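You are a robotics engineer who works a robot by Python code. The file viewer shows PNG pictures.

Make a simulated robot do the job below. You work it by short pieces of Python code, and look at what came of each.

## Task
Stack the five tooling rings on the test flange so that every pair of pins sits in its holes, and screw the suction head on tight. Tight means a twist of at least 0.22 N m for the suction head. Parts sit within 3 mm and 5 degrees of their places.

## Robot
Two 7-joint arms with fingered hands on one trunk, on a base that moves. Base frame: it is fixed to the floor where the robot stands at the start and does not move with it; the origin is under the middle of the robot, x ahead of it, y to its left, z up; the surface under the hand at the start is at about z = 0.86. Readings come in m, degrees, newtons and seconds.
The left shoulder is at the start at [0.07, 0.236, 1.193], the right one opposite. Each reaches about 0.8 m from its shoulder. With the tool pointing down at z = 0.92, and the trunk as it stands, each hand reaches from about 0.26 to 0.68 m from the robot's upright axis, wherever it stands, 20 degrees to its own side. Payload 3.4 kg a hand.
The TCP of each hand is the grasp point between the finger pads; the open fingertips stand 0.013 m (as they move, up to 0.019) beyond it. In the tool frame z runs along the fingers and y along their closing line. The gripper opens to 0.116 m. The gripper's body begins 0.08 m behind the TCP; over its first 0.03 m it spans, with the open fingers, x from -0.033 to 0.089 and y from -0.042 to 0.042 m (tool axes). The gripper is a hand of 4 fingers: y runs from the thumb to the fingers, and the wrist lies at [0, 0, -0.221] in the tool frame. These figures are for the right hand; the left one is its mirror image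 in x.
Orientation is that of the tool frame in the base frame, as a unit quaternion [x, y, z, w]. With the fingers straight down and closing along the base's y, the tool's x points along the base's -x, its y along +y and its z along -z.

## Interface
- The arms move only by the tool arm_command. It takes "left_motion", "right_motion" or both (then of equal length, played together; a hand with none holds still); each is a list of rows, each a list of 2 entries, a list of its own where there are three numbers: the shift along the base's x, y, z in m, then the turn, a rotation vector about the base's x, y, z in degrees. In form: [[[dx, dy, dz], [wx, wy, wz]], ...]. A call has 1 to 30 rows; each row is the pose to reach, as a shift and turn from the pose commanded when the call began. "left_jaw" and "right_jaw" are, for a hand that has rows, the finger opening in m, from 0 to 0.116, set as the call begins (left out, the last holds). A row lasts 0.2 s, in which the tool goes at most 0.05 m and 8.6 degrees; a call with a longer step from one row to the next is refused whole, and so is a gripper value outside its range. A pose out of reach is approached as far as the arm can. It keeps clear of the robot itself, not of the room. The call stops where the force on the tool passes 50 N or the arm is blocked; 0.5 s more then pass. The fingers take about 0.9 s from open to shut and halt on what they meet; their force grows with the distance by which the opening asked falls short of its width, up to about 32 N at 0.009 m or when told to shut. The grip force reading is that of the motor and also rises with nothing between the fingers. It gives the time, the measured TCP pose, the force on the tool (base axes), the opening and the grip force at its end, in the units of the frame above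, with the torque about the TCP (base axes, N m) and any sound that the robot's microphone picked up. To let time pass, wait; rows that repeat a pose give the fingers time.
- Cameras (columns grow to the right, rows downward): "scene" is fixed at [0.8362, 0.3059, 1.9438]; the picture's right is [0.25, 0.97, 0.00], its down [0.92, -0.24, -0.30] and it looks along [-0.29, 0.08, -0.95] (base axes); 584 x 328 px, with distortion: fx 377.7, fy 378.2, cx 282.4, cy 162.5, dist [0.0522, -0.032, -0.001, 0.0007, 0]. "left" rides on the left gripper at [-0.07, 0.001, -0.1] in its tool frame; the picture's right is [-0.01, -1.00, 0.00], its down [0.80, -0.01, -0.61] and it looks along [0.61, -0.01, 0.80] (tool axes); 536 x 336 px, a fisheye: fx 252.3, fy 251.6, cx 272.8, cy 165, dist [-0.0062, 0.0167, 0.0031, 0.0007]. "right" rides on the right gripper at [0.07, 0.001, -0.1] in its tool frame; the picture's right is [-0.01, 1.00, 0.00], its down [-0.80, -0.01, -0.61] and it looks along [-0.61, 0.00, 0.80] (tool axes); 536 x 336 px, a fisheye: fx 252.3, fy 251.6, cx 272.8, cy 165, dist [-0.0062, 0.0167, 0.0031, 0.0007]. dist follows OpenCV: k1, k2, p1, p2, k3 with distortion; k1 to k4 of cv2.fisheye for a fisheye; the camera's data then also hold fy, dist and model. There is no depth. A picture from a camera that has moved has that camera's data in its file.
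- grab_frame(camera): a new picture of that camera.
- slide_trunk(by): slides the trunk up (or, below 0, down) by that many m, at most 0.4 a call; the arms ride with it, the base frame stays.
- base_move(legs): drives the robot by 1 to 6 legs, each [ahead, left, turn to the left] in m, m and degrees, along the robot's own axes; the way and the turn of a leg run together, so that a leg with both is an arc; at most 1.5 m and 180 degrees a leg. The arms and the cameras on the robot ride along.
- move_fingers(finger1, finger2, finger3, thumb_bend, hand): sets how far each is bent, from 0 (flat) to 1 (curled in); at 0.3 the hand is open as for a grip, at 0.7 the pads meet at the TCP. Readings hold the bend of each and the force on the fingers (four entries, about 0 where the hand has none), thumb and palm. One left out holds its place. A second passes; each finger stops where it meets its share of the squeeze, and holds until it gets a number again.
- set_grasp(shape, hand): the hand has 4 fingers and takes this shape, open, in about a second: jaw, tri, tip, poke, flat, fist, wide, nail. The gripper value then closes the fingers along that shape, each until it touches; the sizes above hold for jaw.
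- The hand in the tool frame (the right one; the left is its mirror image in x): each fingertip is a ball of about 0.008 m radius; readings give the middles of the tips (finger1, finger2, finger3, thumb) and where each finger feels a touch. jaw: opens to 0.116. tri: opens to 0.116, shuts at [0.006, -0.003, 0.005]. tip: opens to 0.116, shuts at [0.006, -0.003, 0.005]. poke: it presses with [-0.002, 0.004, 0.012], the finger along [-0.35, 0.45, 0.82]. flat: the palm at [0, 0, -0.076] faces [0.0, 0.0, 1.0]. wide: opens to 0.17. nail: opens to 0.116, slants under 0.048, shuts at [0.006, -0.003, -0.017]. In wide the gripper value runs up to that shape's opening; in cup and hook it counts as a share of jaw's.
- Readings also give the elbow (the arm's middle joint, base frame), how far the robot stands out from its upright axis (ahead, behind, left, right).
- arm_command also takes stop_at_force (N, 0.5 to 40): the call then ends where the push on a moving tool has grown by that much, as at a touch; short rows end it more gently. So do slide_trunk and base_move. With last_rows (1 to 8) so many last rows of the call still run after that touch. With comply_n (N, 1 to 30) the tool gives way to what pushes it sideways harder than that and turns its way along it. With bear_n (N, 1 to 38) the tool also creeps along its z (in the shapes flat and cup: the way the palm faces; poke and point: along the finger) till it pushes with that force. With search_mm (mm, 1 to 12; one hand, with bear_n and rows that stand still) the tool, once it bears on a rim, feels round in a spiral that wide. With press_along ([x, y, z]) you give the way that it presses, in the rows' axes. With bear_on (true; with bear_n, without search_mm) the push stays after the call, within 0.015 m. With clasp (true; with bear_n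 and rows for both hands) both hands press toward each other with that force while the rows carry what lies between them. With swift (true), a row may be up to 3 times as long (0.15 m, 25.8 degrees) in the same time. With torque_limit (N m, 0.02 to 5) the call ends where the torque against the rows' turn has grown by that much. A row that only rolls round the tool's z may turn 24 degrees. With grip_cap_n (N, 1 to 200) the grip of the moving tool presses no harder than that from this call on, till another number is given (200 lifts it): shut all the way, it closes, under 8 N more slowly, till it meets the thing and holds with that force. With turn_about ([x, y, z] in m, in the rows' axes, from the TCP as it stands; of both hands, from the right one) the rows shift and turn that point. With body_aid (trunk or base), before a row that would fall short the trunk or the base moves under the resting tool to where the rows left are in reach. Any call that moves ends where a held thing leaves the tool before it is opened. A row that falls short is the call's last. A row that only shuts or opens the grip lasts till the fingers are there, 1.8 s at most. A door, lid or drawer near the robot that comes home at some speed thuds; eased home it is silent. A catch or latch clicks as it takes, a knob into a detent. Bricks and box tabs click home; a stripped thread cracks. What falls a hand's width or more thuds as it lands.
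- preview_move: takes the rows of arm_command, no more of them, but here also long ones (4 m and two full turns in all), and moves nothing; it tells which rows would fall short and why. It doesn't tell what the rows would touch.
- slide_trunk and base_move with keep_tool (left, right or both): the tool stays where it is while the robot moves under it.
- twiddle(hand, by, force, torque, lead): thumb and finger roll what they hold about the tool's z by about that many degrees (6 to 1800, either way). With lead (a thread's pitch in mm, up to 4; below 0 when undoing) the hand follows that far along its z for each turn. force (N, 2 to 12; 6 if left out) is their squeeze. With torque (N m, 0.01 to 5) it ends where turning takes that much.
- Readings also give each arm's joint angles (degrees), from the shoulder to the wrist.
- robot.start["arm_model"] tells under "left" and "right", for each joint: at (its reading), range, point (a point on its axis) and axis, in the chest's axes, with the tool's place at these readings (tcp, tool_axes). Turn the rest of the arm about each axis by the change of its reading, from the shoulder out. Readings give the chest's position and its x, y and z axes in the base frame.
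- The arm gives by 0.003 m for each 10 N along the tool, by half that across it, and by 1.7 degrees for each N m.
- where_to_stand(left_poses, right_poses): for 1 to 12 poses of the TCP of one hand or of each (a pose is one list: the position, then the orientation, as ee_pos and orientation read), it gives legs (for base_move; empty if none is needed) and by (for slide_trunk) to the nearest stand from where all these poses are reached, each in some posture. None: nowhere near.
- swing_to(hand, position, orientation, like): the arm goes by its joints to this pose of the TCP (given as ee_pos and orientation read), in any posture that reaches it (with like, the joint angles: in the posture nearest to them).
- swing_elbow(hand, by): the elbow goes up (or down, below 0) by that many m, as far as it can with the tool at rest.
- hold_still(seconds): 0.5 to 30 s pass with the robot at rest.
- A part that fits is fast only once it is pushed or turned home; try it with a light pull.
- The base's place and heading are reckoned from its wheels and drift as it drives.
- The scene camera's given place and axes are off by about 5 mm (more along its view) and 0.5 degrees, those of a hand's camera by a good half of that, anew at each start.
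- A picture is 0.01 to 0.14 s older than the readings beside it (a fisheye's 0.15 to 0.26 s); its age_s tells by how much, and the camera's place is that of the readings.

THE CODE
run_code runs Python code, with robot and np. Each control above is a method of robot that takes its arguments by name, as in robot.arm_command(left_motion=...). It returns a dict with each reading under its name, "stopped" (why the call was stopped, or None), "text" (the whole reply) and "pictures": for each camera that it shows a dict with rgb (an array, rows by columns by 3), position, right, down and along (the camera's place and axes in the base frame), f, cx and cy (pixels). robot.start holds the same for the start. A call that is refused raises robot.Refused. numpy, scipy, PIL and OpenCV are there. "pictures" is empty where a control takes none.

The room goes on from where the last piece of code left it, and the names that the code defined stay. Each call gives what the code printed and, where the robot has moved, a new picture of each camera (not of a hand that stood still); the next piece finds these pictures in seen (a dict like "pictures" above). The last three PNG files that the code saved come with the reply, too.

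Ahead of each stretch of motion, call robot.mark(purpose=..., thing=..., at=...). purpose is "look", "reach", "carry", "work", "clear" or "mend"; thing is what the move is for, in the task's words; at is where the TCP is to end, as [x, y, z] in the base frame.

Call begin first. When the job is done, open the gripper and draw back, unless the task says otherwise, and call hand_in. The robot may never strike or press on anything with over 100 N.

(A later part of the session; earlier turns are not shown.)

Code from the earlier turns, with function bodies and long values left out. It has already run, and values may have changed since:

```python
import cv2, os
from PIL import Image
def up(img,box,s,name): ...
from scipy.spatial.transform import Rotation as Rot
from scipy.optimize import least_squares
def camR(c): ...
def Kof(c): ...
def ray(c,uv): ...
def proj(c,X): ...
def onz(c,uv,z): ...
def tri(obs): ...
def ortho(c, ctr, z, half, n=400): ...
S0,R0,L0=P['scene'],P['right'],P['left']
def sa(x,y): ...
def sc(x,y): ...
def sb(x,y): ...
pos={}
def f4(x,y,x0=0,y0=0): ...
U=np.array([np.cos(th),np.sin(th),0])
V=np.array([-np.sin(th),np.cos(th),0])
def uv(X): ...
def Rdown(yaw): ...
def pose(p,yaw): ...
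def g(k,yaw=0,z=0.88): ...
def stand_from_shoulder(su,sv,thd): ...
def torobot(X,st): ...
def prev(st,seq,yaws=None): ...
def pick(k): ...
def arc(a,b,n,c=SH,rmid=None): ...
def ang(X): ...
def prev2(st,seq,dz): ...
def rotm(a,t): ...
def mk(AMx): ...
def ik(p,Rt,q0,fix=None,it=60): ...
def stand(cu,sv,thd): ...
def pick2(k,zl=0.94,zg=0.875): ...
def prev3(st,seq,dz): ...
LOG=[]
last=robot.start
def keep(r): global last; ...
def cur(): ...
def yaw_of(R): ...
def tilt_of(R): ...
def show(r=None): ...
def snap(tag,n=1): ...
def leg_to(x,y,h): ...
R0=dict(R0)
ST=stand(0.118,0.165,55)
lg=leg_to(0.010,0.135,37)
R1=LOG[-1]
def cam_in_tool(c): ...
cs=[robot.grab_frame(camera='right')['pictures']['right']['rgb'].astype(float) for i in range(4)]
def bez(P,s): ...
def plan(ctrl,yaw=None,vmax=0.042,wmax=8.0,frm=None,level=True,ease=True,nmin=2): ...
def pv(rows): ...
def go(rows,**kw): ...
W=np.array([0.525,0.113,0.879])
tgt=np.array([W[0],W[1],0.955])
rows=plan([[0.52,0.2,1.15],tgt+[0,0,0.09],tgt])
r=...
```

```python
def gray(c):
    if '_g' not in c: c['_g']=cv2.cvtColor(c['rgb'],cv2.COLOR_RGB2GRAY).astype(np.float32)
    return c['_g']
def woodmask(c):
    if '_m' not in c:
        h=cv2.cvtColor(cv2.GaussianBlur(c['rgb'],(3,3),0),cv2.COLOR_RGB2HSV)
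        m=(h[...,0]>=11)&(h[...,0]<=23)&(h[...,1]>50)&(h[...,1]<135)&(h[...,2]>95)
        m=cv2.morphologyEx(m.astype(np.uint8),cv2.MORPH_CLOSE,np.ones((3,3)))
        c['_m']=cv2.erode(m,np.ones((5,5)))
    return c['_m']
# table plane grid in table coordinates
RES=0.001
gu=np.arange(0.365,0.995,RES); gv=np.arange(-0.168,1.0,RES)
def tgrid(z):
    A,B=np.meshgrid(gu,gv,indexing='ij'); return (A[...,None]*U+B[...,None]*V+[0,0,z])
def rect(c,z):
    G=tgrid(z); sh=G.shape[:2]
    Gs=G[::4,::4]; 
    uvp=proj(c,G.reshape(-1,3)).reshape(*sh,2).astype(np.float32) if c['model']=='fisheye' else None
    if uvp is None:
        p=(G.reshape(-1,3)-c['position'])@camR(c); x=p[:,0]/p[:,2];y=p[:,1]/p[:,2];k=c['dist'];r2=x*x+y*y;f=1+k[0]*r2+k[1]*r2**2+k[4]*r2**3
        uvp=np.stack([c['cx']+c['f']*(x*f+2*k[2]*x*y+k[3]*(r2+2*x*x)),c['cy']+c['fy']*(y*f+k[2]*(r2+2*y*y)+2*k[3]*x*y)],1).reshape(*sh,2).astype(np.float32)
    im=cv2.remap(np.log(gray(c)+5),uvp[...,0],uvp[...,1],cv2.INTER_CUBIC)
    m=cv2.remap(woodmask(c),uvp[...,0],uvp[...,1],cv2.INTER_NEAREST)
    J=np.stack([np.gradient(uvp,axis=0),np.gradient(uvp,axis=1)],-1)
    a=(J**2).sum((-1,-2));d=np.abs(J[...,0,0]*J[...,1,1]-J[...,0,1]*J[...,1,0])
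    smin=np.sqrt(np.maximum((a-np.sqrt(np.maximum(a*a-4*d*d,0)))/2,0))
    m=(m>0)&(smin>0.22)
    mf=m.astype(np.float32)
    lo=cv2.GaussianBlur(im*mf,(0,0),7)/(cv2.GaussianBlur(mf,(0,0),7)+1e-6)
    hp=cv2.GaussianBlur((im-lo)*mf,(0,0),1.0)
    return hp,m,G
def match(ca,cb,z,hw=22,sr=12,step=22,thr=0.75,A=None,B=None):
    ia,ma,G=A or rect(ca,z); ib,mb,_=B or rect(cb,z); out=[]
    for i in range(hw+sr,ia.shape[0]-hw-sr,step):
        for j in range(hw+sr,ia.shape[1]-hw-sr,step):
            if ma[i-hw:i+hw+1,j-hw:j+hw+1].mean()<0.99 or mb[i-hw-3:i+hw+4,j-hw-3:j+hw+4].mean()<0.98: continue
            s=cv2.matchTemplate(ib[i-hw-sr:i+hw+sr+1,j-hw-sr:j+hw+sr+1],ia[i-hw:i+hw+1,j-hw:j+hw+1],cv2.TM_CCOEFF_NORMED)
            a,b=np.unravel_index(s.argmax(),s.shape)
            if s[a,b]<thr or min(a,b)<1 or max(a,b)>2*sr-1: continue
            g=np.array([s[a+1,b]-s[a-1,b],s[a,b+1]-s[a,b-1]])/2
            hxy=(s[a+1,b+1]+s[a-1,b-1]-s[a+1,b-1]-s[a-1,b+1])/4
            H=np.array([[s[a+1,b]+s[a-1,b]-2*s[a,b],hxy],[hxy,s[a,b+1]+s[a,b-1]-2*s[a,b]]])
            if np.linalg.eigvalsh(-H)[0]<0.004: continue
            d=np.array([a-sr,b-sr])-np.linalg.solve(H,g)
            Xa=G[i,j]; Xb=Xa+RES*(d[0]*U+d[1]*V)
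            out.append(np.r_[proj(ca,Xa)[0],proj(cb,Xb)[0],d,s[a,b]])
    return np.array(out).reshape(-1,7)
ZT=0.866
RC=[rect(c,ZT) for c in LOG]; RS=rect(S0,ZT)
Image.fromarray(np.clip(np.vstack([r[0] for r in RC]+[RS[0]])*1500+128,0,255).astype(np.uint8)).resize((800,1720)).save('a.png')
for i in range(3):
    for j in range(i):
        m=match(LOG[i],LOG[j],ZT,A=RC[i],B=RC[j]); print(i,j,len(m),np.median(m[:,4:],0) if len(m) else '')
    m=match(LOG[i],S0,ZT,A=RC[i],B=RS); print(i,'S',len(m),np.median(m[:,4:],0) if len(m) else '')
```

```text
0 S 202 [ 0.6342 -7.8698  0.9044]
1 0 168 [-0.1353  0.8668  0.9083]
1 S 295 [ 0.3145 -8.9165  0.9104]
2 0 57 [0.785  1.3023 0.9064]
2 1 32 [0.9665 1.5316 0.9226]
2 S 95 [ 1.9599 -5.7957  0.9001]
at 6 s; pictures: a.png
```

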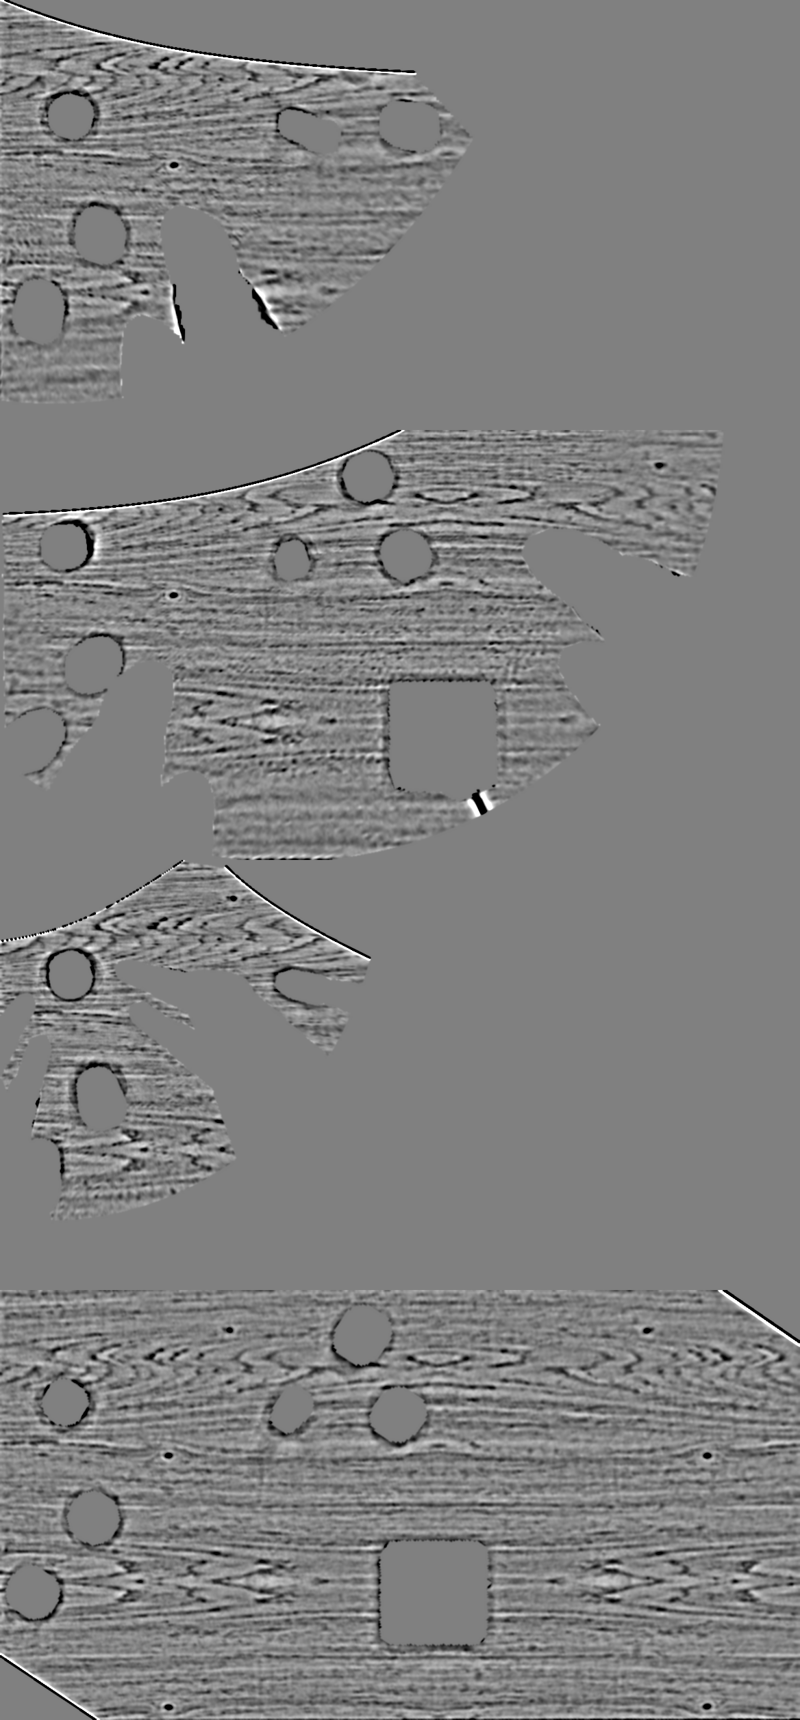

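```python
def camray(c,uvs):
    d=ray(c,uvs); return d@camR(c)
M={}
def addmatches(i,js):
    for j in js:
        cb,B=(S0,RS) if j=='S' else (LOG[j],RC[j])
        m=match(LOG[i],cb,ZT,A=RC[i],B=B)
        if len(m)>=5: M[(i,j)]=(camray(LOG[i],m[:,:2]),camray(cb,m[:,2:4]))
LOG[0]['stand']=0;LOG[1]['stand']=1;LOG[2]['stand']=1
for i in range(3): addmatches(i,list(range(i))+['S'])
CAL={}
def ba(ref,sp=0.0004,sr=0.04,verbose=True):
    n=len(LOG); stands=sorted({c['stand'] for c in LOG}); others=[s for s in stands if s!=ref]
    Rs=[camR(c) for c in LOG]; RS0=camR(S0)
    def unpack(x):
        he=x[:6];sc=x[6:12];zt=x[12];od={s:x[13+3*k:16+3*k] for k,s in enumerate(others)};od[ref]=np.zeros(3)
        pv_=x[13+3*len(others):].reshape(n,6); poses={}
        Rh=Rot.from_rotvec(he[3:]).as_matrix()
        for i,c in enumerate(LOG):
            R=Rot.from_rotvec(pv_[i,3:]).as_matrix()@Rs[i]; p=c['position']+pv_[i,:3]+R@he[:3]; R=R@Rh
            o=od[c['stand']]; Rz=rotm([0,0,1.],o[2]); b=np.r_[c['read']['robot x, y, heading'][:2],0]
            poses[i]=(b+Rz@(p-b)+[o[0],o[1],0],Rz@R)
        poses['S']=(S0['position']+sc[:3],RS0@Rot.from_rotvec(sc[3:]).as_matrix())
        return he,sc,zt,od,pv_,poses
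    def res(x):
        he,sc,zt,od,pv_,poses=unpack(x); out=[]
        for (i,j),(da,db) in M.items():
            pa,Ra=poses[i];pb,Rb=poses[j];a=da@Ra.T;b=db@Rb.T
            ta=(zt-pa[2])/a[:,2];tb=(zt-pb[2])/b[:,2]
            e=(pa+a*ta[:,None])-(pb+b*tb[:,None])
            sg=0.25*np.hypot(ta/252/np.abs(a[:,2])**.5,tb/(378 if j=='S' else 252)/np.abs(b[:,2])**.5)
            e=np.r_[(e@U)/sg*1.3,(e@V)/sg*0.6]
            out.append(np.sign(e)*np.sqrt(np.log1p(e*e)))
        pri=[he[:3]/0.002,he[3:]/np.radians(0.25),sc[:3]/0.008,sc[3:]/np.radians(0.6)]+[od[s]/[0.01,0.01,0.02] for s in others]+[(pv_[:,:3]/sp).ravel(),(pv_[:,3:]/np.radians(sr)).ravel()]
        return np.concatenate(out+pri)
    x0=np.zeros(13+3*len(others)+6*n);x0[12]=ZT
    s=least_squares(res,x0,x_scale=1e-3,method='trf',max_nfev=40)
    he,sc,zt,od,pv_,poses=unpack(s.x)
    sd=np.sqrt(np.diag(np.linalg.inv(s.jac.T@s.jac)))
    CAL.update(he=he,zt=zt,poses=poses,od=od,pv=pv_)
    if verbose:
        print('rms',np.sqrt(np.mean(s.fun**2)),'he mm',he[:3]*1e3,'+-',sd[:3]*1e3,'deg',np.degrees(he[3:]),'+-',np.degrees(sd[3:6]))
        print('zt',zt,'+-',sd[12],'scene',sc[:3]*1e3,np.degrees(sc[3:]),'odo',{k:(v[:2]*1e3,np.degrees(v[2])) for k,v in od.items()})
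        for i,c in enumerate(LOG): print('  ',c['tag'],(pv_[i,:3]*1e3).round(2),np.degrees(pv_[i,3:]).round(3),' read-cam',((cam_in_tool(c)[0]-[0.07,0.001,-0.1])*1e3).round(1))
def cc(i):
    c=dict(S0 if i=='S' else LOG[i]); p,R=CAL['poses'][i if i=='S' else i%len(LOG)]
    c.update(position=p,right=R[:,0],down=R[:,1],along=R[:,2]); return c
ba(1)
```

```text
rms 0.2339123065293492 he mm [ 0.1351 -0.4298  0.4265] +- [1.9283 1.9328 1.9372] deg [-0.1049 -0.0989  0.0122] +- [0.0355 0.0648 0.0781]
zt 0.8644288839575767 +- 0.00203106581041681 scene [ 2.4407 -0.6278  9.6047] [ 0.1807  0.3383 -0.3578] odo {0: (array([ 0.4708, -0.6249]), np.float64(0.048723274538508214)), 1: (array([0., 0.]), np.float64(0.0))}
   start [ 0.   -0.   -0.31] [-0.007  0.014  0.   ]  read-cam [-1.5  2.2 -1. ]
   leg1 [-0.17  0.33 -0.21] [-0.023  0.024  0.038]  read-cam [-1.3 -0.  -0.1]
   white_pre [ 0.17 -0.33  0.49] [ 0.036 -0.034 -0.04 ]  read-cam [-1.1  1.2 -0.1]
at 6 s; pictures: none, as the robot has not moved
```

```python
from scipy.ndimage import map_coordinates
def samp(img,uvs):
    return np.stack([map_coordinates(img[...,k].astype(float),[uvs[...,1],uvs[...,0]],order=3,mode='nearest') for k in range(3)],-1)
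def edge_pts(c,ctr,rad,angs,sr=2.0,Rm=np.eye(3),ming=6):
    a=np.radians(np.array(angs,float)); dirs=np.stack([np.cos(a),np.sin(a),0*a],1)@Rm.T; tang=np.stack([-np.sin(a),np.cos(a),0*a],1)@Rm.T
    p=proj(c,ctr+rad*dirs); t=proj(c,ctr+rad*dirs+1e-4*tang)-p; t/=np.linalg.norm(t,axis=1)[:,None]
    nrm=np.stack([t[:,1],-t[:,0]],1)
    s=np.arange(-sr-0.5,sr+0.51,0.1); uvs=p[:,None]+s[None,:,None]*nrm[:,None]
    I=samp(c['rgb'],uvs); g=np.linalg.norm(I[:,10:]-I[:,:-10],axis=2); ss=s[5:-5]
    out=[]
    for i in range(len(a)):
        k=g[i].argmax()
        if k<2 or k>len(ss)-3 or g[i,k]<ming: continue
        lo=k;hi=k
        while lo>0 and g[i,lo-1]>0.6*g[i,k]: lo-=1
        while hi<len(ss)-1 and g[i,hi+1]>0.6*g[i,k]: hi+=1
        w=g[i,lo:hi+1]-0.6*g[i,k]
        out.append(p[i]+nrm[i]*(w@ss[lo:hi+1])/w.sum())
    return np.array(out).reshape(-1,2)
def fit_circle(c,ctr,rad,angs=None,srs=(2.5,1.5,1.2),fixr=False):
    ctr=np.array(ctr,float); angs=np.arange(0,360,6) if angs is None else angs
    for sr in srs:
        e=edge_pts(c,ctr,rad,angs,sr); X=onz(c,e,ctr[2])[:,:2]
        if fixr: s=least_squares(lambda x:np.linalg.norm(X-x[:2],axis=1)-rad,ctr[:2],loss='cauchy',f_scale=1.5e-4,x_scale=1e-3)
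        else:
            s=least_squares(lambda x:np.linalg.norm(X-x[:2],axis=1)-x[2],np.r_[ctr[:2],rad],loss='cauchy',f_scale=1.5e-4,x_scale=1e-3); rad=s.x[2]
        ctr[:2]=s.x[:2]
    return ctr,rad,np.median(np.abs(s.fun)),e
def fu(x,y,x0,y0,s): return (x0+(x+.5)/s-.5,y0+(y+.5)/s-.5)
c2=cc(2);c1=cc(1);c0=cc(0)
z=0.876
C2,_,_,_=fit_circle(c2,onz(c2,fu(492,446,190,20,6),z)[0],0.005)
C1,_,_,_=fit_circle(c1,C2,0.005,srs=(2,1.5));C0,_,_,_=fit_circle(c0,C2,0.005,srs=(2,1.5))
X,e=tri([(c2,proj(c2,C2)[0]),(c1,proj(c1,C1)[0]),(c0,proj(c0,C0)[0])]); print(X,e,'thick',X[2]-CAL['zt'])
z=X[2]
o=fit_circle(c2,X,0.029); print('rim',o[:3]); Wc=o[0]
print('hole',fit_circle(c2,X,0.005)[:3])
for p in [(348,486),(622,515)]:
    h=fit_circle(c2,onz(c2,fu(*p,190,20,6),z)[0],0.003); d=h[0]-Wc; print('pinhole',h[1:3],np.hypot(*d[:2]),np.degrees(np.arctan2(d[1],d[0])))
for p in [(447,327),(573,340)]:
    for hh in (0.004,0.005,0.006,0.007):
        d=onz(c2,fu(*p,190,20,6),z+hh)[0]-Wc; print('pin',hh,np.hypot(*d[:2]),np.degrees(np.arctan2(d[1],d[0])))
print(cur()[0])
```

```text
[0.5253 0.112  0.8764] [array([ 0.1236, -0.0048]), array([ 0.0013, -0.0059]), array([-0.0359,  0.0327])] thick 0.011943206337632684
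rim (array([0.5254, 0.1119, 0.8764]), np.float64(0.028860552449026827), np.float64(9.385031348597105e-05))
hole (array([0.5254, 0.1119, 0.8764]), np.float64(0.005449296070474247), np.float64(7.131438651422108e-05))
pinhole (np.float64(0.003341413673576854), np.float64(7.390214470711482e-05)) 0.018867271707126647 -37.27158370855126
pinhole (np.float64(0.0033074389419879974), np.float64(6.173037936080305e-05)) 0.018971966404844023 97.27671107910577
pin 0.004 0.017748212212777635 -126.50204080243887
pin 0.005 0.018024495599480262 -126.88615718363866
pin 0.006 0.01830156461535441 -127.25865954339646
pin 0.007 0.018579384112847142 -127.620036665499
pin 0.004 0.018170340110340338 -175.37969454405587
pin 0.005 0.018406460396388567 -174.740029593532
pin 0.006 0.018644816604167336 -174.116643597231
pin 0.007 0.018885324073551993 -173.5090650207451
[0.5254 0.1119 0.9536]
at 6 s; pictures: none, as the robot has not moved
```

```python
def dzrows(steps):
    return [[[0.,0.,float(z)],[0.,0.,0.]] for z in np.cumsum(steps)]
robot.mark(purpose='reach',thing='white tooling ring',at=[0.5254,0.1119,0.879])
r=go(plan([[0.5254,0.1119,0.8815]],vmax=0.025))
c=snap('white_low'); c['stand']=1; print(cam_in_tool(c)[0], c['position'])
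rows=dzrows([-0.0008]*9+[0.001,0])
r=go(rows,stop_at_force=2.0,last_rows=2); print(r['text'])
c=snap('white_touch'); c['stand']=1; print(cam_in_tool(c)[0], c['position'])
```

```text
t 7.1 stop None p [0.5245 0.1124 0.8837] yaw 37.34 tilt [-0.07 -0.15] F [0.7, 0.1, 0.8] T [-0.01, 0.02, -0.02] w 0.0704 gf 0.1
   q [96.0, 77.5, -113.4, 116.9, 83.1, -73.9, -49.9] elbow [0.4336, -0.1649, 1.192] base [0.0074, 0.1376, 37.2] chest [0.009, 0.1379, 1.1951]
[ 0.0708  0.0007 -0.0995] [0.4679 0.0702 0.9834]
t 9.5 stop None p [0.5239 0.1123 0.8744] yaw 37.34 tilt [-0.11 -0.04] F [0.4, -0.1, 0.4] T [-0.01, 0.0, -0.01] w 0.0704 gf 0.0
   q [95.1, 77.1, -113.8, 116.4, 82.4, -72.8, -49.8] elbow [0.4348, -0.1656, 1.1923] base [0.0073, 0.1376, 37.2] chest [0.0089, 0.138, 1.195]
t: 9.5
left_ee_pos: [0.0792, 0.5412, 1.2963]
left_orientation: [-0.319, 0.948, 0.0, -0.001]
left_force: [0.8, 0.3, 0.5]
left_wrist_torque: [0.04, 0.0, 0.02]
left_width: 0.116
left_grip_force: 0.0
left_shape: jaw
left_bend: [0.3, 0.3, 0.3, 0.3]
left_finger forces: [0.0, 0.1, 0.0, 0.0, 0.1, 0.1]
left_fingertips: [[-0.0185, 0.0659, 0.0048], [0.0193, 0.0666, 0.0041], [0.019, -0.0656, 0.0051], [-0.0189, -0.0656, 0.0053]]
left_joint angles: [6.2, 130.6, 36.7, 104.5, -35.3, 111.0, -52.6]
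left_elbow: [-0.1969, 0.5242, 1.3852]
right_ee_pos: [0.5239, 0.1123, 0.8744]
right_orientation: [-0.32, 0.947, 0.0, -0.001]
right_force: [0.4, -0.1, 0.4]
right_wrist_torque: [-0.01, 0.0, -0.01]
right_width: 0.0704
right_grip_force: 0.0
right_shape: jaw
right_bend: [0.46, 0.46, 0.46, 0.46]
right_finger forces: [0.2, 0.0, 0.1, 0.0, 0.0, 0.0]
right_fingertips: [[0.0185, 0.0429, 0.0051], [-0.0193, 0.0427, 0.0062], [-0.0189, -0.0432, 0.0054], [0.019, -0.0428, 0.0055]]
right_joint angles: [95.1, 77.1, -113.8, 116.4, 82.4, -72.8, -49.8]
right_elbow: [0.4348, -0.1656, 1.1923]
right joints allow a turn about the tool's z of: [220.0, -120.0]
trunk travel left (down, up): [-0.7, 0.24]
robot x, y, heading: [0.0073, 0.1376, 37.2]
stands out: [0.448, 0.263, 0.51, 0.565]
chest position: [0.0089, 0.138, 1.195]
chest axes: [[0.7957, 0.6057, -0.0016], [-0.6057, 0.7957, 0.0003], [0.0015, 0.0008, 1.0]]
[ 0.0684  0.0009 -0.1017] [0.4692 0.0716 0.9762]
at 10 s; pictures: scene, right
```

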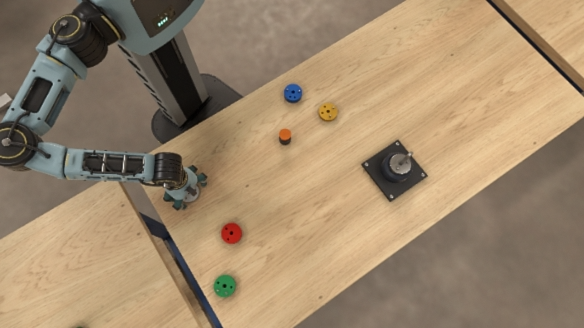

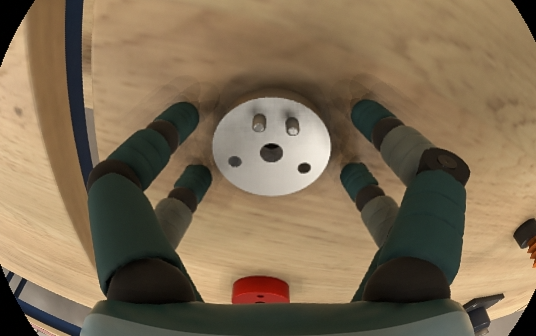

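```python
rows=dzrows([-0.0008]*9+[0.0012,0])
r=go(rows,stop_at_force=2.0,last_rows=2); print(r['right_finger forces'],r['right_fingertips'])
c=snap('white_touch2'); c['stand']=1; print(cam_in_tool(c)[0], c['position'])
```

```text
t 11.9 stop None p [0.5261 0.1124 0.8738] yaw 37.34 tilt [-0.11 -0.04] F [-0.6, 0.6, -1.0] T [-0.02, -0.02, 0.03] w 0.0704 gf 0.1
   q [94.9, 77.1, -113.7, 116.3, 82.3, -72.6, -49.9] elbow [0.4348, -0.1656, 1.1923] base [0.0074, 0.1376, 37.2] chest [0.0089, 0.138, 1.195]
[0.0, 0.0, 0.0, 0.0, 0.0, 0.0] [[0.0185, 0.0429, 0.0051], [-0.0193, 0.0427, 0.0062], [-0.0189, -0.0432, 0.0054], [0.019, -0.0428, 0.0055]]
[ 0.0693  0.0023 -0.102 ] [0.4698 0.0723 0.9759]
at 12 s; pictures: scene
```

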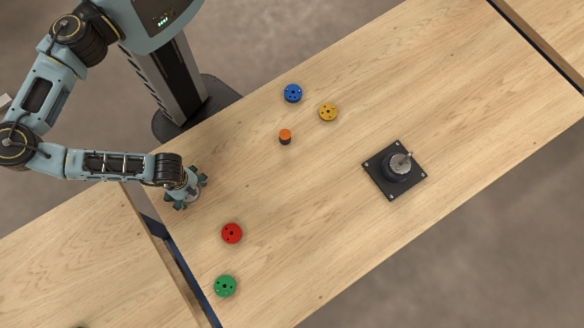

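```python
print({k:v for k,v in r.items() if k not in('pictures','text') and not k.startswith('left')})
print(r['text'][:200])
for i in range(len(RC),len(LOG)):
    RC.append(rect(LOG[i],ZT)); addmatches(i,[0,1,2]+list(range(3,i)))
print({k:len(v[0]) for k,v in M.items()})
ba(1,sp=0.0008,sr=0.05)
for i in range(2,len(LOG)):
    c=cc(i); o=fit_circle(c,[0.5254,0.1119,CAL['zt']+0.012],0.029); print(c['tag'],c['position'],o[:3])
up(LOG[-1]['rgb'],(140,70,410,230),5,'a.png')
```

```text
{'stopped': None, 't': 11.9, 'right_ee_pos': [0.5261, 0.1124, 0.8738], 'right_orientation': [-0.32, 0.947, 0.0, -0.001], 'right_force': [-0.6, 0.6, -1.0], 'right_wrist_torque': [-0.02, -0.02, 0.03], 'right_width': 0.0704, 'right_grip_force': 0.1, 'right_shape': 'jaw', 'right_bend': [0.46, 0.46, 0.46, 0.46], 'right_finger forces': [0.0, 0.0, 0.0, 0.0, 0.0, 0.0], 'right_fingertips': [[0.0185, 0.0429, 0.0051], [-0.0193, 0.0427, 0.0062], [-0.0189, -0.0432, 0.0054], [0.019, -0.0428, 0.0055]], 'right_joint angles': [94.9, 77.1, -113.7, 116.3, 82.3, -72.6, -49.9], 'right_elbow': [0.4348, -0.1656, 1.1923], "right joints allow a turn about the tool's z of": [220.0, -120.0], 'a touch in row 5; it went on from row 10': '', 'trunk travel left (down, up)': [-0.702, 0.238], 'robot x, y, heading': [0.0074, 0.1376, 37.2], 'stands out': [0.448, 0.263, 0.51, 0.565], 'chest position': [0.0089, 0.138, 1.195], 'chest axes': [[0.7957, 0.6057, -0.0016], [-0.6057, 0.7957, 0.0002], [0.0014, 0.0008, 1.0]]}
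t: 11.9
left_ee_pos: [0.0792, 0.5412, 1.2964]
left_orientation: [-0.319, 0.948, 0.0, -0.001]
left_force: [-0.5, -0.4, -0.3]
left_wrist_torque: [-0.01, 0.03, 0.0]
left_width: 0.116
left_grip_force: 0.2
{(0, 'S'): 202, (1, 0): 168, (1, 'S'): 295, (2, 0): 57, (2, 1): 32, (2, 'S'): 95, (3, 0): 21, (3, 1): 16, (3, 2): 20, (4, 0): 26, (4, 1): 20, (4, 2): 19, (4, 3): 24, (5, 0): 25, (5, 1): 19, (5, 2): 18, (5, 3): 22, (5, 4): 29}
rms 0.2583999027440721 he mm [ 0.1488 -0.4697  0.4149] +- [1.9287 1.9334 1.9377] deg [-0.1184 -0.1254  0.0877] +- [0.0324 0.0819 0.1016]
zt 0.8633150124935723 +- 0.0020228357866696666 scene [ 2.8    -1.0692 10.4163] [ 0.1787  0.3579 -0.3051] odo {0: (array([-0.1845, -1.3861]), np.float64(0.07468081632840264)), 1: (array([0., 0.]), np.float64(0.0))}
   start [-0.   -0.01 -0.69] [-0.018  0.016  0.   ]  read-cam [-1.5  2.2 -1. ]
   leg1 [-0.56  0.69 -0.39] [-0.058  0.022  0.055]  read-cam [-1.3 -0.  -0.1]
   white_pre [-0.28 -0.76 -0.31] [ 0.018 -0.037 -0.026]  read-cam [-1.1  1.2 -0.1]
   white_low [1.04 1.28 2.3 ] [ 0.029  0.023 -0.042]  read-cam [ 0.8 -0.3  0.5]
   white_touch [-0.14 -0.43 -0.08] [ 0.026  0.001 -0.012]  read-cam [-1.6 -0.1 -1.7]
   white_touch2 [-0.09 -0.76 -0.93] [ 0.011 -0.016  0.019]  read-cam [-0.7  1.3 -2. ]
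white_pre [0.469  0.0712 1.0529] (array([0.525 , 0.1115, 0.8753]), np.float64(0.028899236194962232), np.float64(9.037135921984886e-05))
white_low [0.4688 0.0715 0.9851] (array([0.5247, 0.1114, 0.8753]), np.float64(0.028851587260395602), np.float64(5.9474398455116456e-05))
white_touch [0.4689 0.0712 0.9755] (array([0.5248, 0.1116, 0.8753]), np.float64(0.028849783595359498), np.float64(4.944811367794087e-05))
white_touch2 [0.4695 0.0716 0.9744] (array([0.5248, 0.1116, 0.8753]), np.float64(0.028866865254872833), np.float64(5.415457443347024e-05))
at 12 s; pictures: a.png
```

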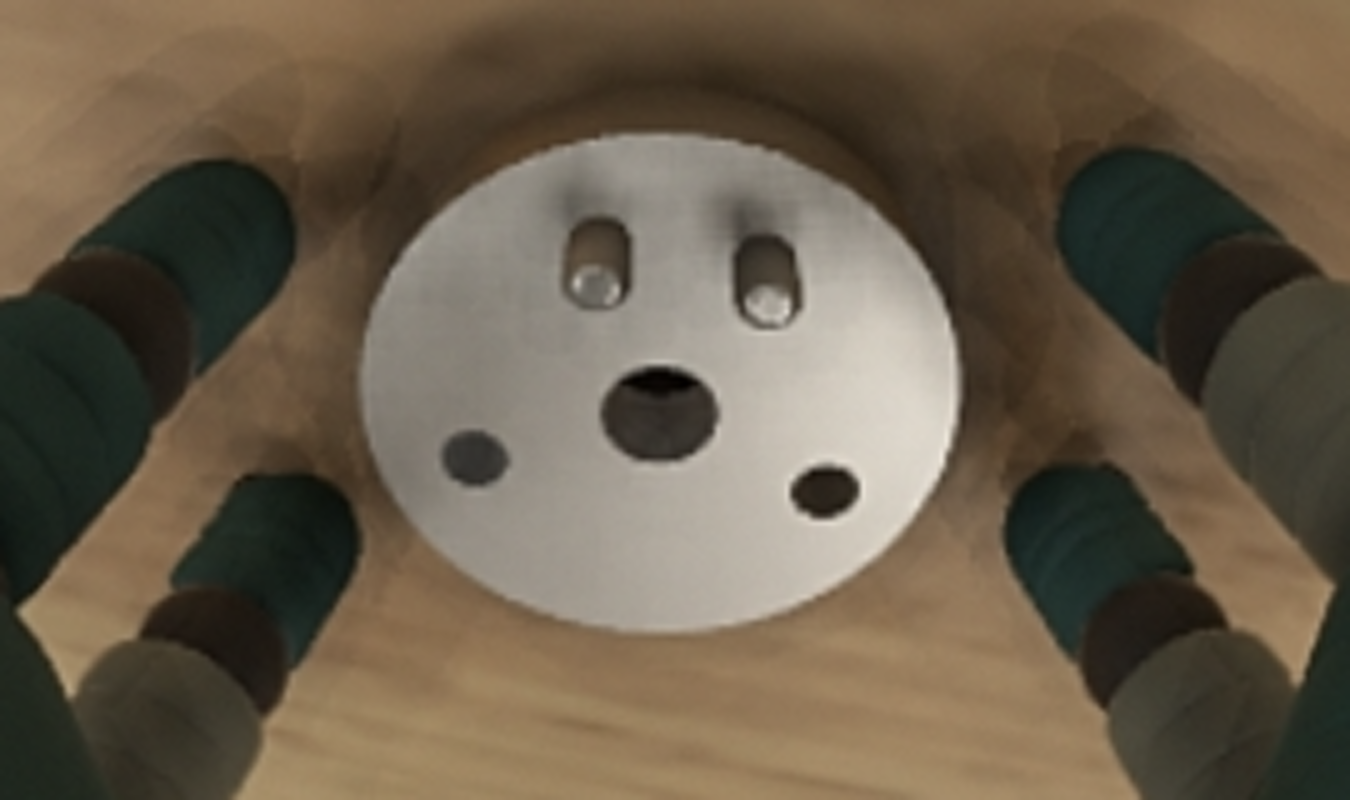

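```python
import time
Z=[[0.,0.,0.],[0.,0.,0.]]
STAND=1
def snap(tag,wait=0.4):
    time.sleep(wait)
    c=dict(robot.grab_frame(camera='right')['pictures']['right']); c['tag']=tag; c['stand']=STAND
    c['read']={k:v for k,v in last.items() if k not in('pictures','text','arm_model')}
    LOG.append(c); return c
def extra(r):
    print({k:v for k,v in r.items() if k not in robot.start and not k.startswith('left')},'ff',r['right_finger forces'],'tips',r['right_fingertips'])
r=go([Z],right_jaw=0.0,grip_cap_n=16); extra(r)
c=snap('white_grip'); up(c['rgb'],(140,70,410,230),5,'a.png')
```

```text
t 13.5 stop None p [0.5261 0.1129 0.8738] yaw 37.34 tilt [-0.11 -0.04] F [0.6, -0.7, 0.4] T [-0.01, 0.02, -0.01] w 0.041 gf 15.9
   q [94.9, 77.0, -113.7, 116.3, 82.4, -72.6, -49.8] elbow [0.4355, -0.1648, 1.19] base [0.0073, 0.1376, 37.2] chest [0.009, 0.138, 1.195]
{'right_mean force': [-0.02, 0.02, 0.16], 'right_touch': [[0.0149, 0.0237, 0.0051], [-0.0172, 0.0249, 0.0054], [-0.0164, -0.0251, 0.0048], [0.0153, -0.0219, 0.0035]], "right joints allow a turn about the tool's z of": [220.0, -120.0]} ff [9.4, 11.0, 10.2, 0.0, 9.2, 0.1] tips [[0.0189, 0.0272, 0.0053], [-0.0189, 0.0295, 0.0046], [-0.019, -0.0301, 0.005], [0.0191, -0.0263, 0.004]]
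at 14 s; pictures: scene, right, a.png
```

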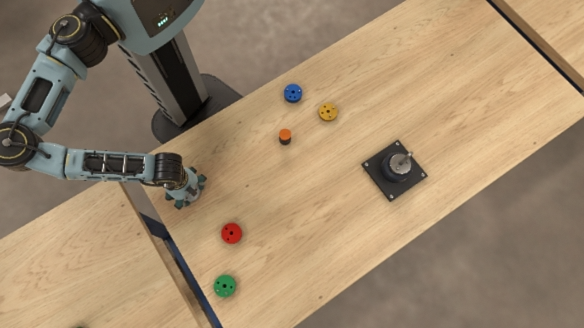

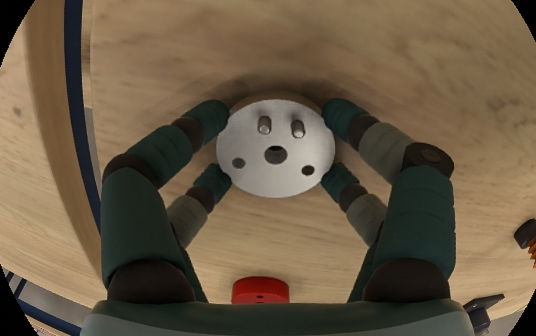

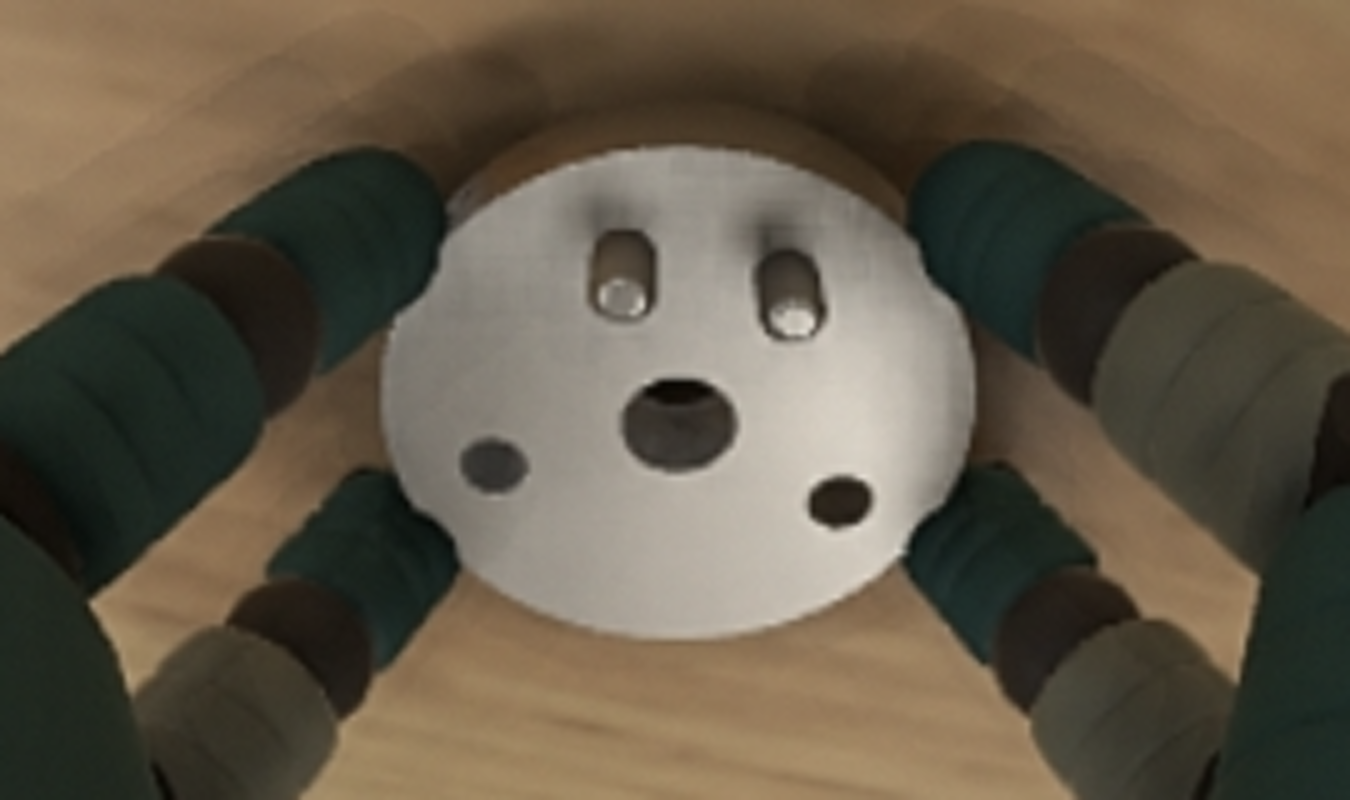

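```python
robot.mark(purpose='carry',thing='white tooling ring',at=[0.611,0.702,0.953])
r=keep(robot.slide_trunk(by=0.09)); show(r); extra(r)
c=snap('white_lift')
if r['right_width']>0.035 and r['stopped'] is None:
    lg=leg_to(ST[0]-0.002,ST[1],ST[2]); print(lg)
    r=keep(robot.base_move(legs=[lg])); show(r); extra(r)
    STAND=2
    c=snap('leg2')
```

```text
t 15.1 stop None p [0.5249 0.112  0.9638] yaw 37.34 tilt [-0.11 -0.04] F [-0.8, -0.6, -0.6] T [0.03, 0.0, 0.0] w 0.0399 gf 16.0
   q [94.9, 77.1, -113.7, 116.3, 82.4, -72.7, -49.9] elbow [0.436, -0.1664, 1.2799] base [0.0073, 0.1376, 37.2] chest [0.0087, 0.1384, 1.2846]
{'right_touch': [[0.0147, 0.0222, 0.0036], [-0.0168, 0.0248, 0.005], [-0.0163, -0.0242, 0.0048], [0.0156, -0.0215, 0.004]]} ff [13.4, 16.5, 15.3, 0.1, 13.1, 0.1] tips [[0.0194, 0.0264, 0.0043], [-0.0189, 0.0295, 0.0046], [-0.019, -0.0289, 0.0051], [0.0185, -0.0249, 0.0039]]
[0.12261857299799332, 0.05628131763232122, 37.0]
t 17.3 stop stopped in leg 1: the held thing left the tool; the commanded pose is now the measured one p [0.5364 0.2187 0.965 ] yaw 45.69 tilt [-0.06 -0.15] F [-0.4, 0.5, 0.3] T [0.0, -0.04, 0.01] w 0.0 gf 15.9
   q [94.9, 76.9, -113.6, 116.1, 82.5, -72.7, -49.9] elbow [0.4833, -0.0702, 1.2785] base [0.0178, 0.1641, 45.5] chest [0.0222, 0.1677, 1.2843]
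{'stopped in leg 1': 'the held thing left the tool; the commanded pose is now the measured one'} ff [0.0, 0.0, 0.0, 0.0, 0.0, 0.0] tips [[0.0189, 0.0046, 0.0046], [-0.0188, 0.0056, 0.0041], [-0.0196, -0.004, 0.0042], [0.0185, -0.0052, 0.0037]]
at 17 s; pictures: scene, right, left
```

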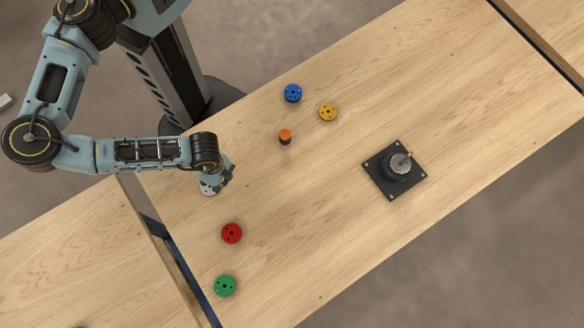

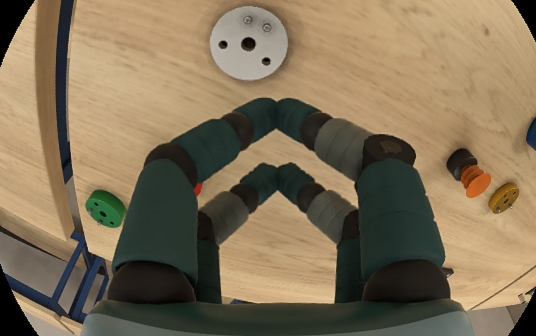

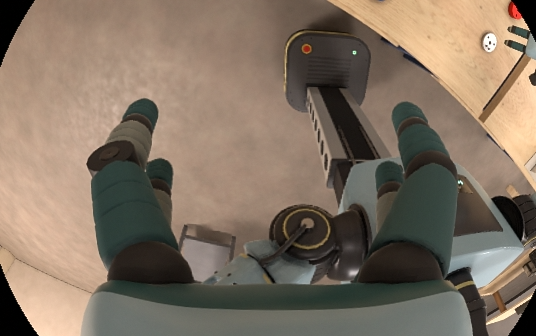

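```python
a=LOG[-3]['rgb'];b=LOG[-2]['rgb']
def crop(img,box,s):
    x0,y0,x1,y1=box; return cv2.resize(img[y0:y1,x0:x1],None,fx=s,fy=s,interpolation=cv2.INTER_CUBIC)
Image.fromarray(np.vstack([crop(a,(160,80,390,220),5),crop(b,(160,80,390,220),5)])).save('a.png')
print(r['text'])
print(LOG[-2]['read'])
```

```text
t: 17.3
left_ee_pos: [0.0339, 0.5786, 1.3845]
left_orientation: [-0.389, 0.921, -0.001, -0.001]
left_force: [-0.1, -0.3, 0.2]
left_wrist_torque: [0.03, -0.01, -0.01]
left_width: 0.116
left_grip_force: 0.2
left_shape: jaw
left_bend: [0.3, 0.3, 0.3, 0.3]
left_finger forces: [0.1, 0.1, 0.1, 0.0, 0.1, 0.1]
left_fingertips: [[-0.0185, 0.0659, 0.0048], [0.0193, 0.0666, 0.0041], [0.019, -0.0656, 0.0051], [-0.0189, -0.0656, 0.0053]]
left_joint angles: [5.7, 130.8, 36.9, 104.1, -35.4, 111.1, -52.7]
left_elbow: [-0.2361, 0.5177, 1.4804]
right_ee_pos: [0.5364, 0.2187, 0.965]
right_orientation: [-0.388, 0.921, -0.001, -0.001]
right_force: [-0.4, 0.5, 0.3]
right_wrist_torque: [0.0, -0.04, 0.01]
right_width: 0.0
right_grip_force: 15.9
right_shape: jaw
right_bend: [0.71, 0.71, 0.72, 0.71]
right_finger forces: [0.0, 0.0, 0.0, 0.0, 0.0, 0.0]
right_fingertips: [[0.0189, 0.0046, 0.0046], [-0.0188, 0.0056, 0.0041], [-0.0196, -0.004, 0.0042], [0.0185, -0.0052, 0.0037]]
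right_joint angles: [94.9, 76.9, -113.6, 116.1, 82.5, -72.7, -49.9]
right_elbow: [0.4833, -0.0702, 1.2785]
trunk travel left (down, up): [-0.791, 0.149]
robot x, y, heading: [0.0178, 0.1641, 45.5]
stands out: [0.45, 0.263, 0.51, 0.564]
chest position: [0.0222, 0.1677, 1.2843]
chest axes: [[0.6988, 0.7153, -0.0027], [-0.7153, 0.6988, -0.0003], [0.0017, 0.0022, 1.0]]
stopped in leg 1: the held thing left the tool; the commanded pose is now the measured one
{'stopped': None, 't': 15.1, 'left_ee_pos': [0.0793, 0.5401, 1.3857], 'left_orientation': [-0.319, 0.948, 0.0, -0.001], 'left_force': [0.2, 0.6, -0.9], 'left_wrist_torque': [0.01, -0.01, 0.0], 'left_width': 0.116, 'left_grip_force': 0.1, 'left_shape': 'jaw', 'left_bend': [0.3, 0.3, 0.3, 0.3], 'left_finger forces': [0.0, 0.0, 0.0, 0.0, 0.0, 0.0], 'left_fingertips': [[-0.0185, 0.0659, 0.0048], [0.0193, 0.0666, 0.0041], [0.019, -0.0656, 0.0051], [-0.0189, -0.0656, 0.0053]], 'left_joint angles': [6.1, 130.5, 36.9, 104.6, -35.3, 111.0, -52.4], 'left_elbow': [-0.1986, 0.5275, 1.4773], 'right_ee_pos': [0.5249, 0.112, 0.9638], 'right_orientation': [-0.32, 0.947, 0.0, -0.001], 'right_force': [-0.8, -0.6, -0.6], 'right_wrist_torque': [0.03, 0.0, 0.0], 'right_width': 0.0399, 'right_grip_force': 16.0, 'right_shape': 'jaw', 'right_bend': [0.57, 0.55, 0.55, 0.57], 'right_finger forces': [13.4, 16.5, 15.3, 0.1, 13.1, 0.1], 'right_fingertips': [[0.0194, 0.0264, 0.0043], [-0.0189, 0.0295, 0.0046], [-0.019, -0.0289, 0.0051], [0.0185, -0.0249, 0.0039]], 'right_touch': [[0.0147, 0.0222, 0.0036], [-0.0168, 0.0248, 0.005], [-0.0163, -0.0242, 0.0048], [0.0156, -0.0215, 0.004]], 'right_joint angles': [94.9, 77.1, -113.7, 116.3, 82.4, -72.7, -49.9], 'right_elbow': [0.436, -0.1664, 1.2799], 'trunk travel left (down, up)': [-0.792, 0.148], 'robot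 x, y, heading': [0.0073, 0.1376, 37.2], 'stands out': [0.448, 0.263, 0.51, 0.565], 'chest position': [0.0087, 0.1384, 1.2846], 'chest axes': [[0.7957, 0.6057, -0.0014], [-0.6057, 0.7957, 0.0002], [0.0013, 0.0007, 1.0]]}
at 17 s; pictures: a.png
```

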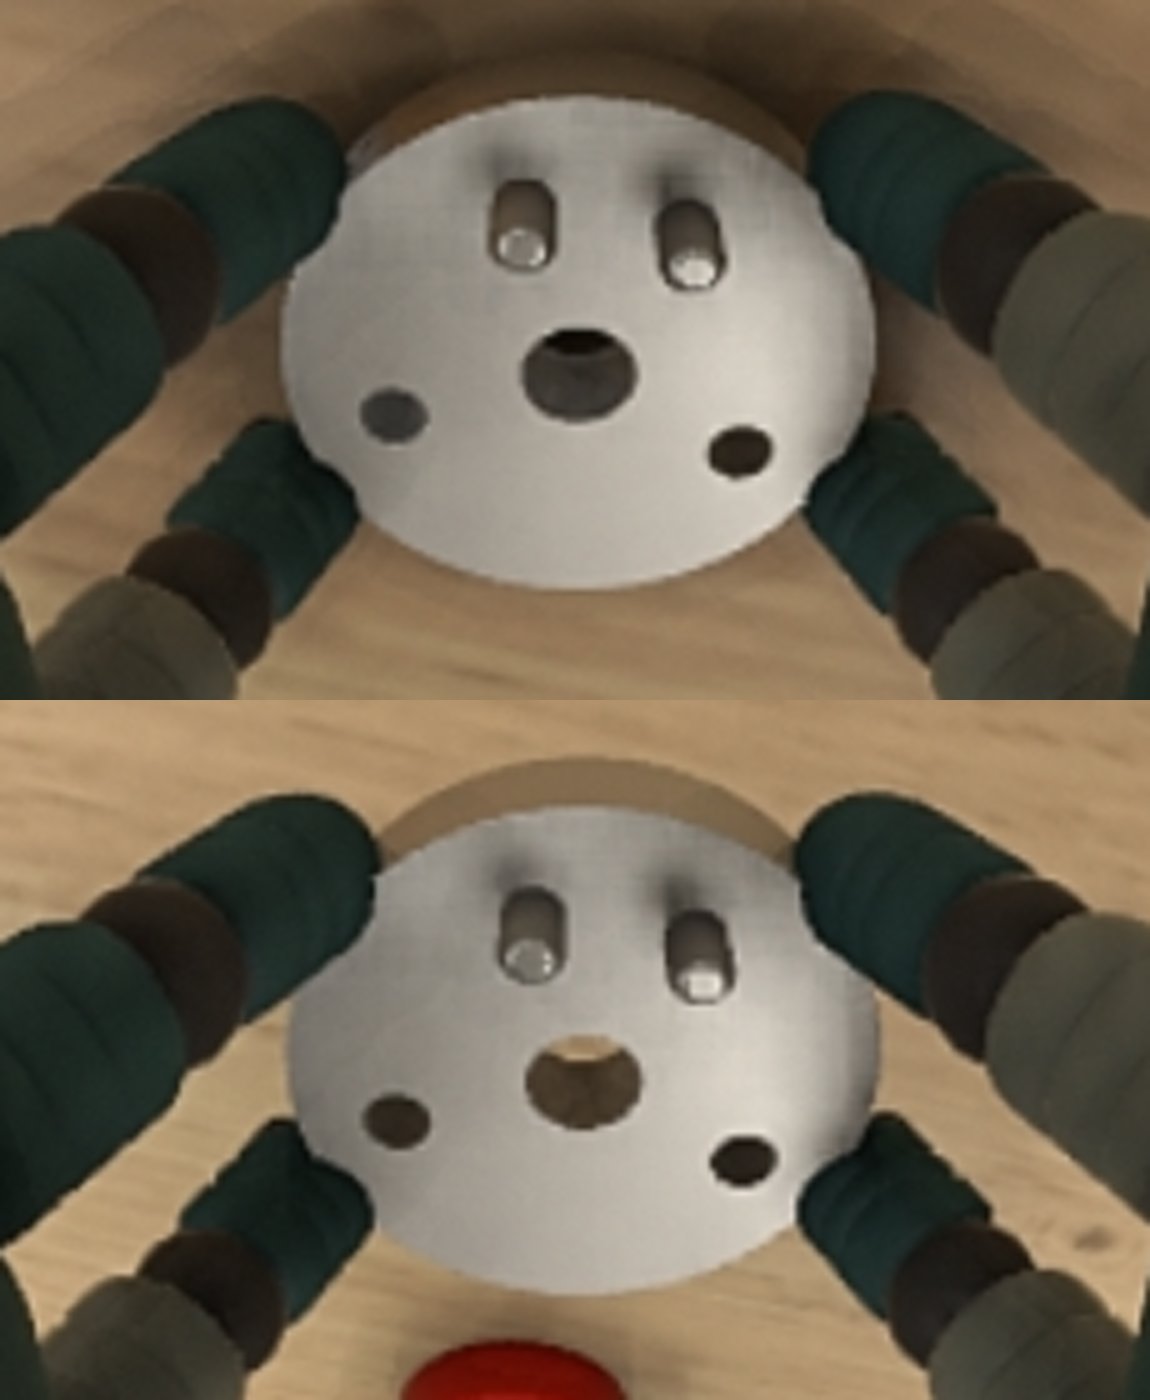

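```python
Rtc=np.mean([cam_in_tool(c)[1] for c in LOG],0); u_,s_,vt_=np.linalg.svd(Rtc); Rtc=u_@vt_@Rot.from_rotvec(CAL['he'][3:]).as_matrix()
print(Rtc, np.mean([cam_in_tool(c)[0] for c in LOG],0))
def toolcam(c,ptc):
    d=dict(c); d.update(position=np.array(ptc,float),right=Rtc[:,0],down=Rtc[:,1],along=Rtc[:,2]); return d
def draw_tips(c,ptc,box,s,rad=0.008):
    t=toolcam(c,ptc); im=crop(c['rgb'],box,s).copy()
    for X in c['read']['right_fingertips']:
        X=np.array(X); d=X-t['position']; d/=np.linalg.norm(d); e1=np.cross(d,[0,1,0]);e1/=np.linalg.norm(e1);e2=np.cross(d,e1)
        a=np.linspace(0,2*np.pi,40); p=(proj(t,X+rad*(np.cos(a)[:,None]*e1+np.sin(a)[:,None]*e2))-box[:2]+.5)*s-.5
        cv2.polylines(im,[p.astype(np.int32)],True,(255,0,0),1)
    for X in c['read'].get('right_touch',[]):
        p=(proj(t,X)[0]-box[:2]+.5)*s-.5; cv2.circle(im,tuple(p.astype(int)),4,(255,255,0),-1)
    return im
ptc=[0.0695,0.001,-0.1]
bx=(160,80,390,220)
Image.fromarray(np.vstack([draw_tips(LOG[5],ptc,bx,5),draw_tips(LOG[7],ptc,bx,5)])).save('a.png')
Image.fromarray(draw_tips(LOG[8],ptc,bx,5)).save('b.png')
def ring_in_cam(c,ptc,x0=(0,0,0),hole_angs=None):
    t=toolcam(c,ptc); ctr=np.array(x0,float)
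    for it in range(3):
        h=fit_circle(t,ctr,0.0054)
        o=fit_circle(t,h[0],0.029,angs=np.r_[np.arange(-28,29,3),np.arange(152,209,3),np.arange(80,101,3),np.arange(260,281,3)],srs=(2,1.2))
        k=0.02885/o[1]; ctr=t['position']+(o[0]-t['position'])*k
    return ctr,h[0],h[1],o[2]
for i in (5,6,7): print(LOG[i]['tag'],ring_in_cam(LOG[i],ptc,(-0.001,0.001,-0.001)))
```

```text
[[-0.0124 -0.7939 -0.6079]
 [ 0.9999 -0.0091 -0.0085]
 [ 0.0012 -0.6079  0.794 ]] [ 0.0692  0.0016 -0.1009]
white_touch2 (array([ 0.0012, -0.0006, -0.0011]), array([ 0.0012, -0.0006, -0.0011]), np.float64(0.005557929970714135), np.float64(4.6894528148830675e-05))
white_grip (array([-0.0002,  0.0012, -0.0008]), array([-0.0003,  0.0012, -0.0008]), np.float64(0.005556674526375179), np.float64(5.5710282445475476e-05))
white_lift (array([-0.0011,  0.0016, -0.0008]), array([-0.0011,  0.0017, -0.0008]), np.float64(0.005619119881049028), np.float64(9.71466081530082e-05))
at 17 s; pictures: a.png, b.png
```

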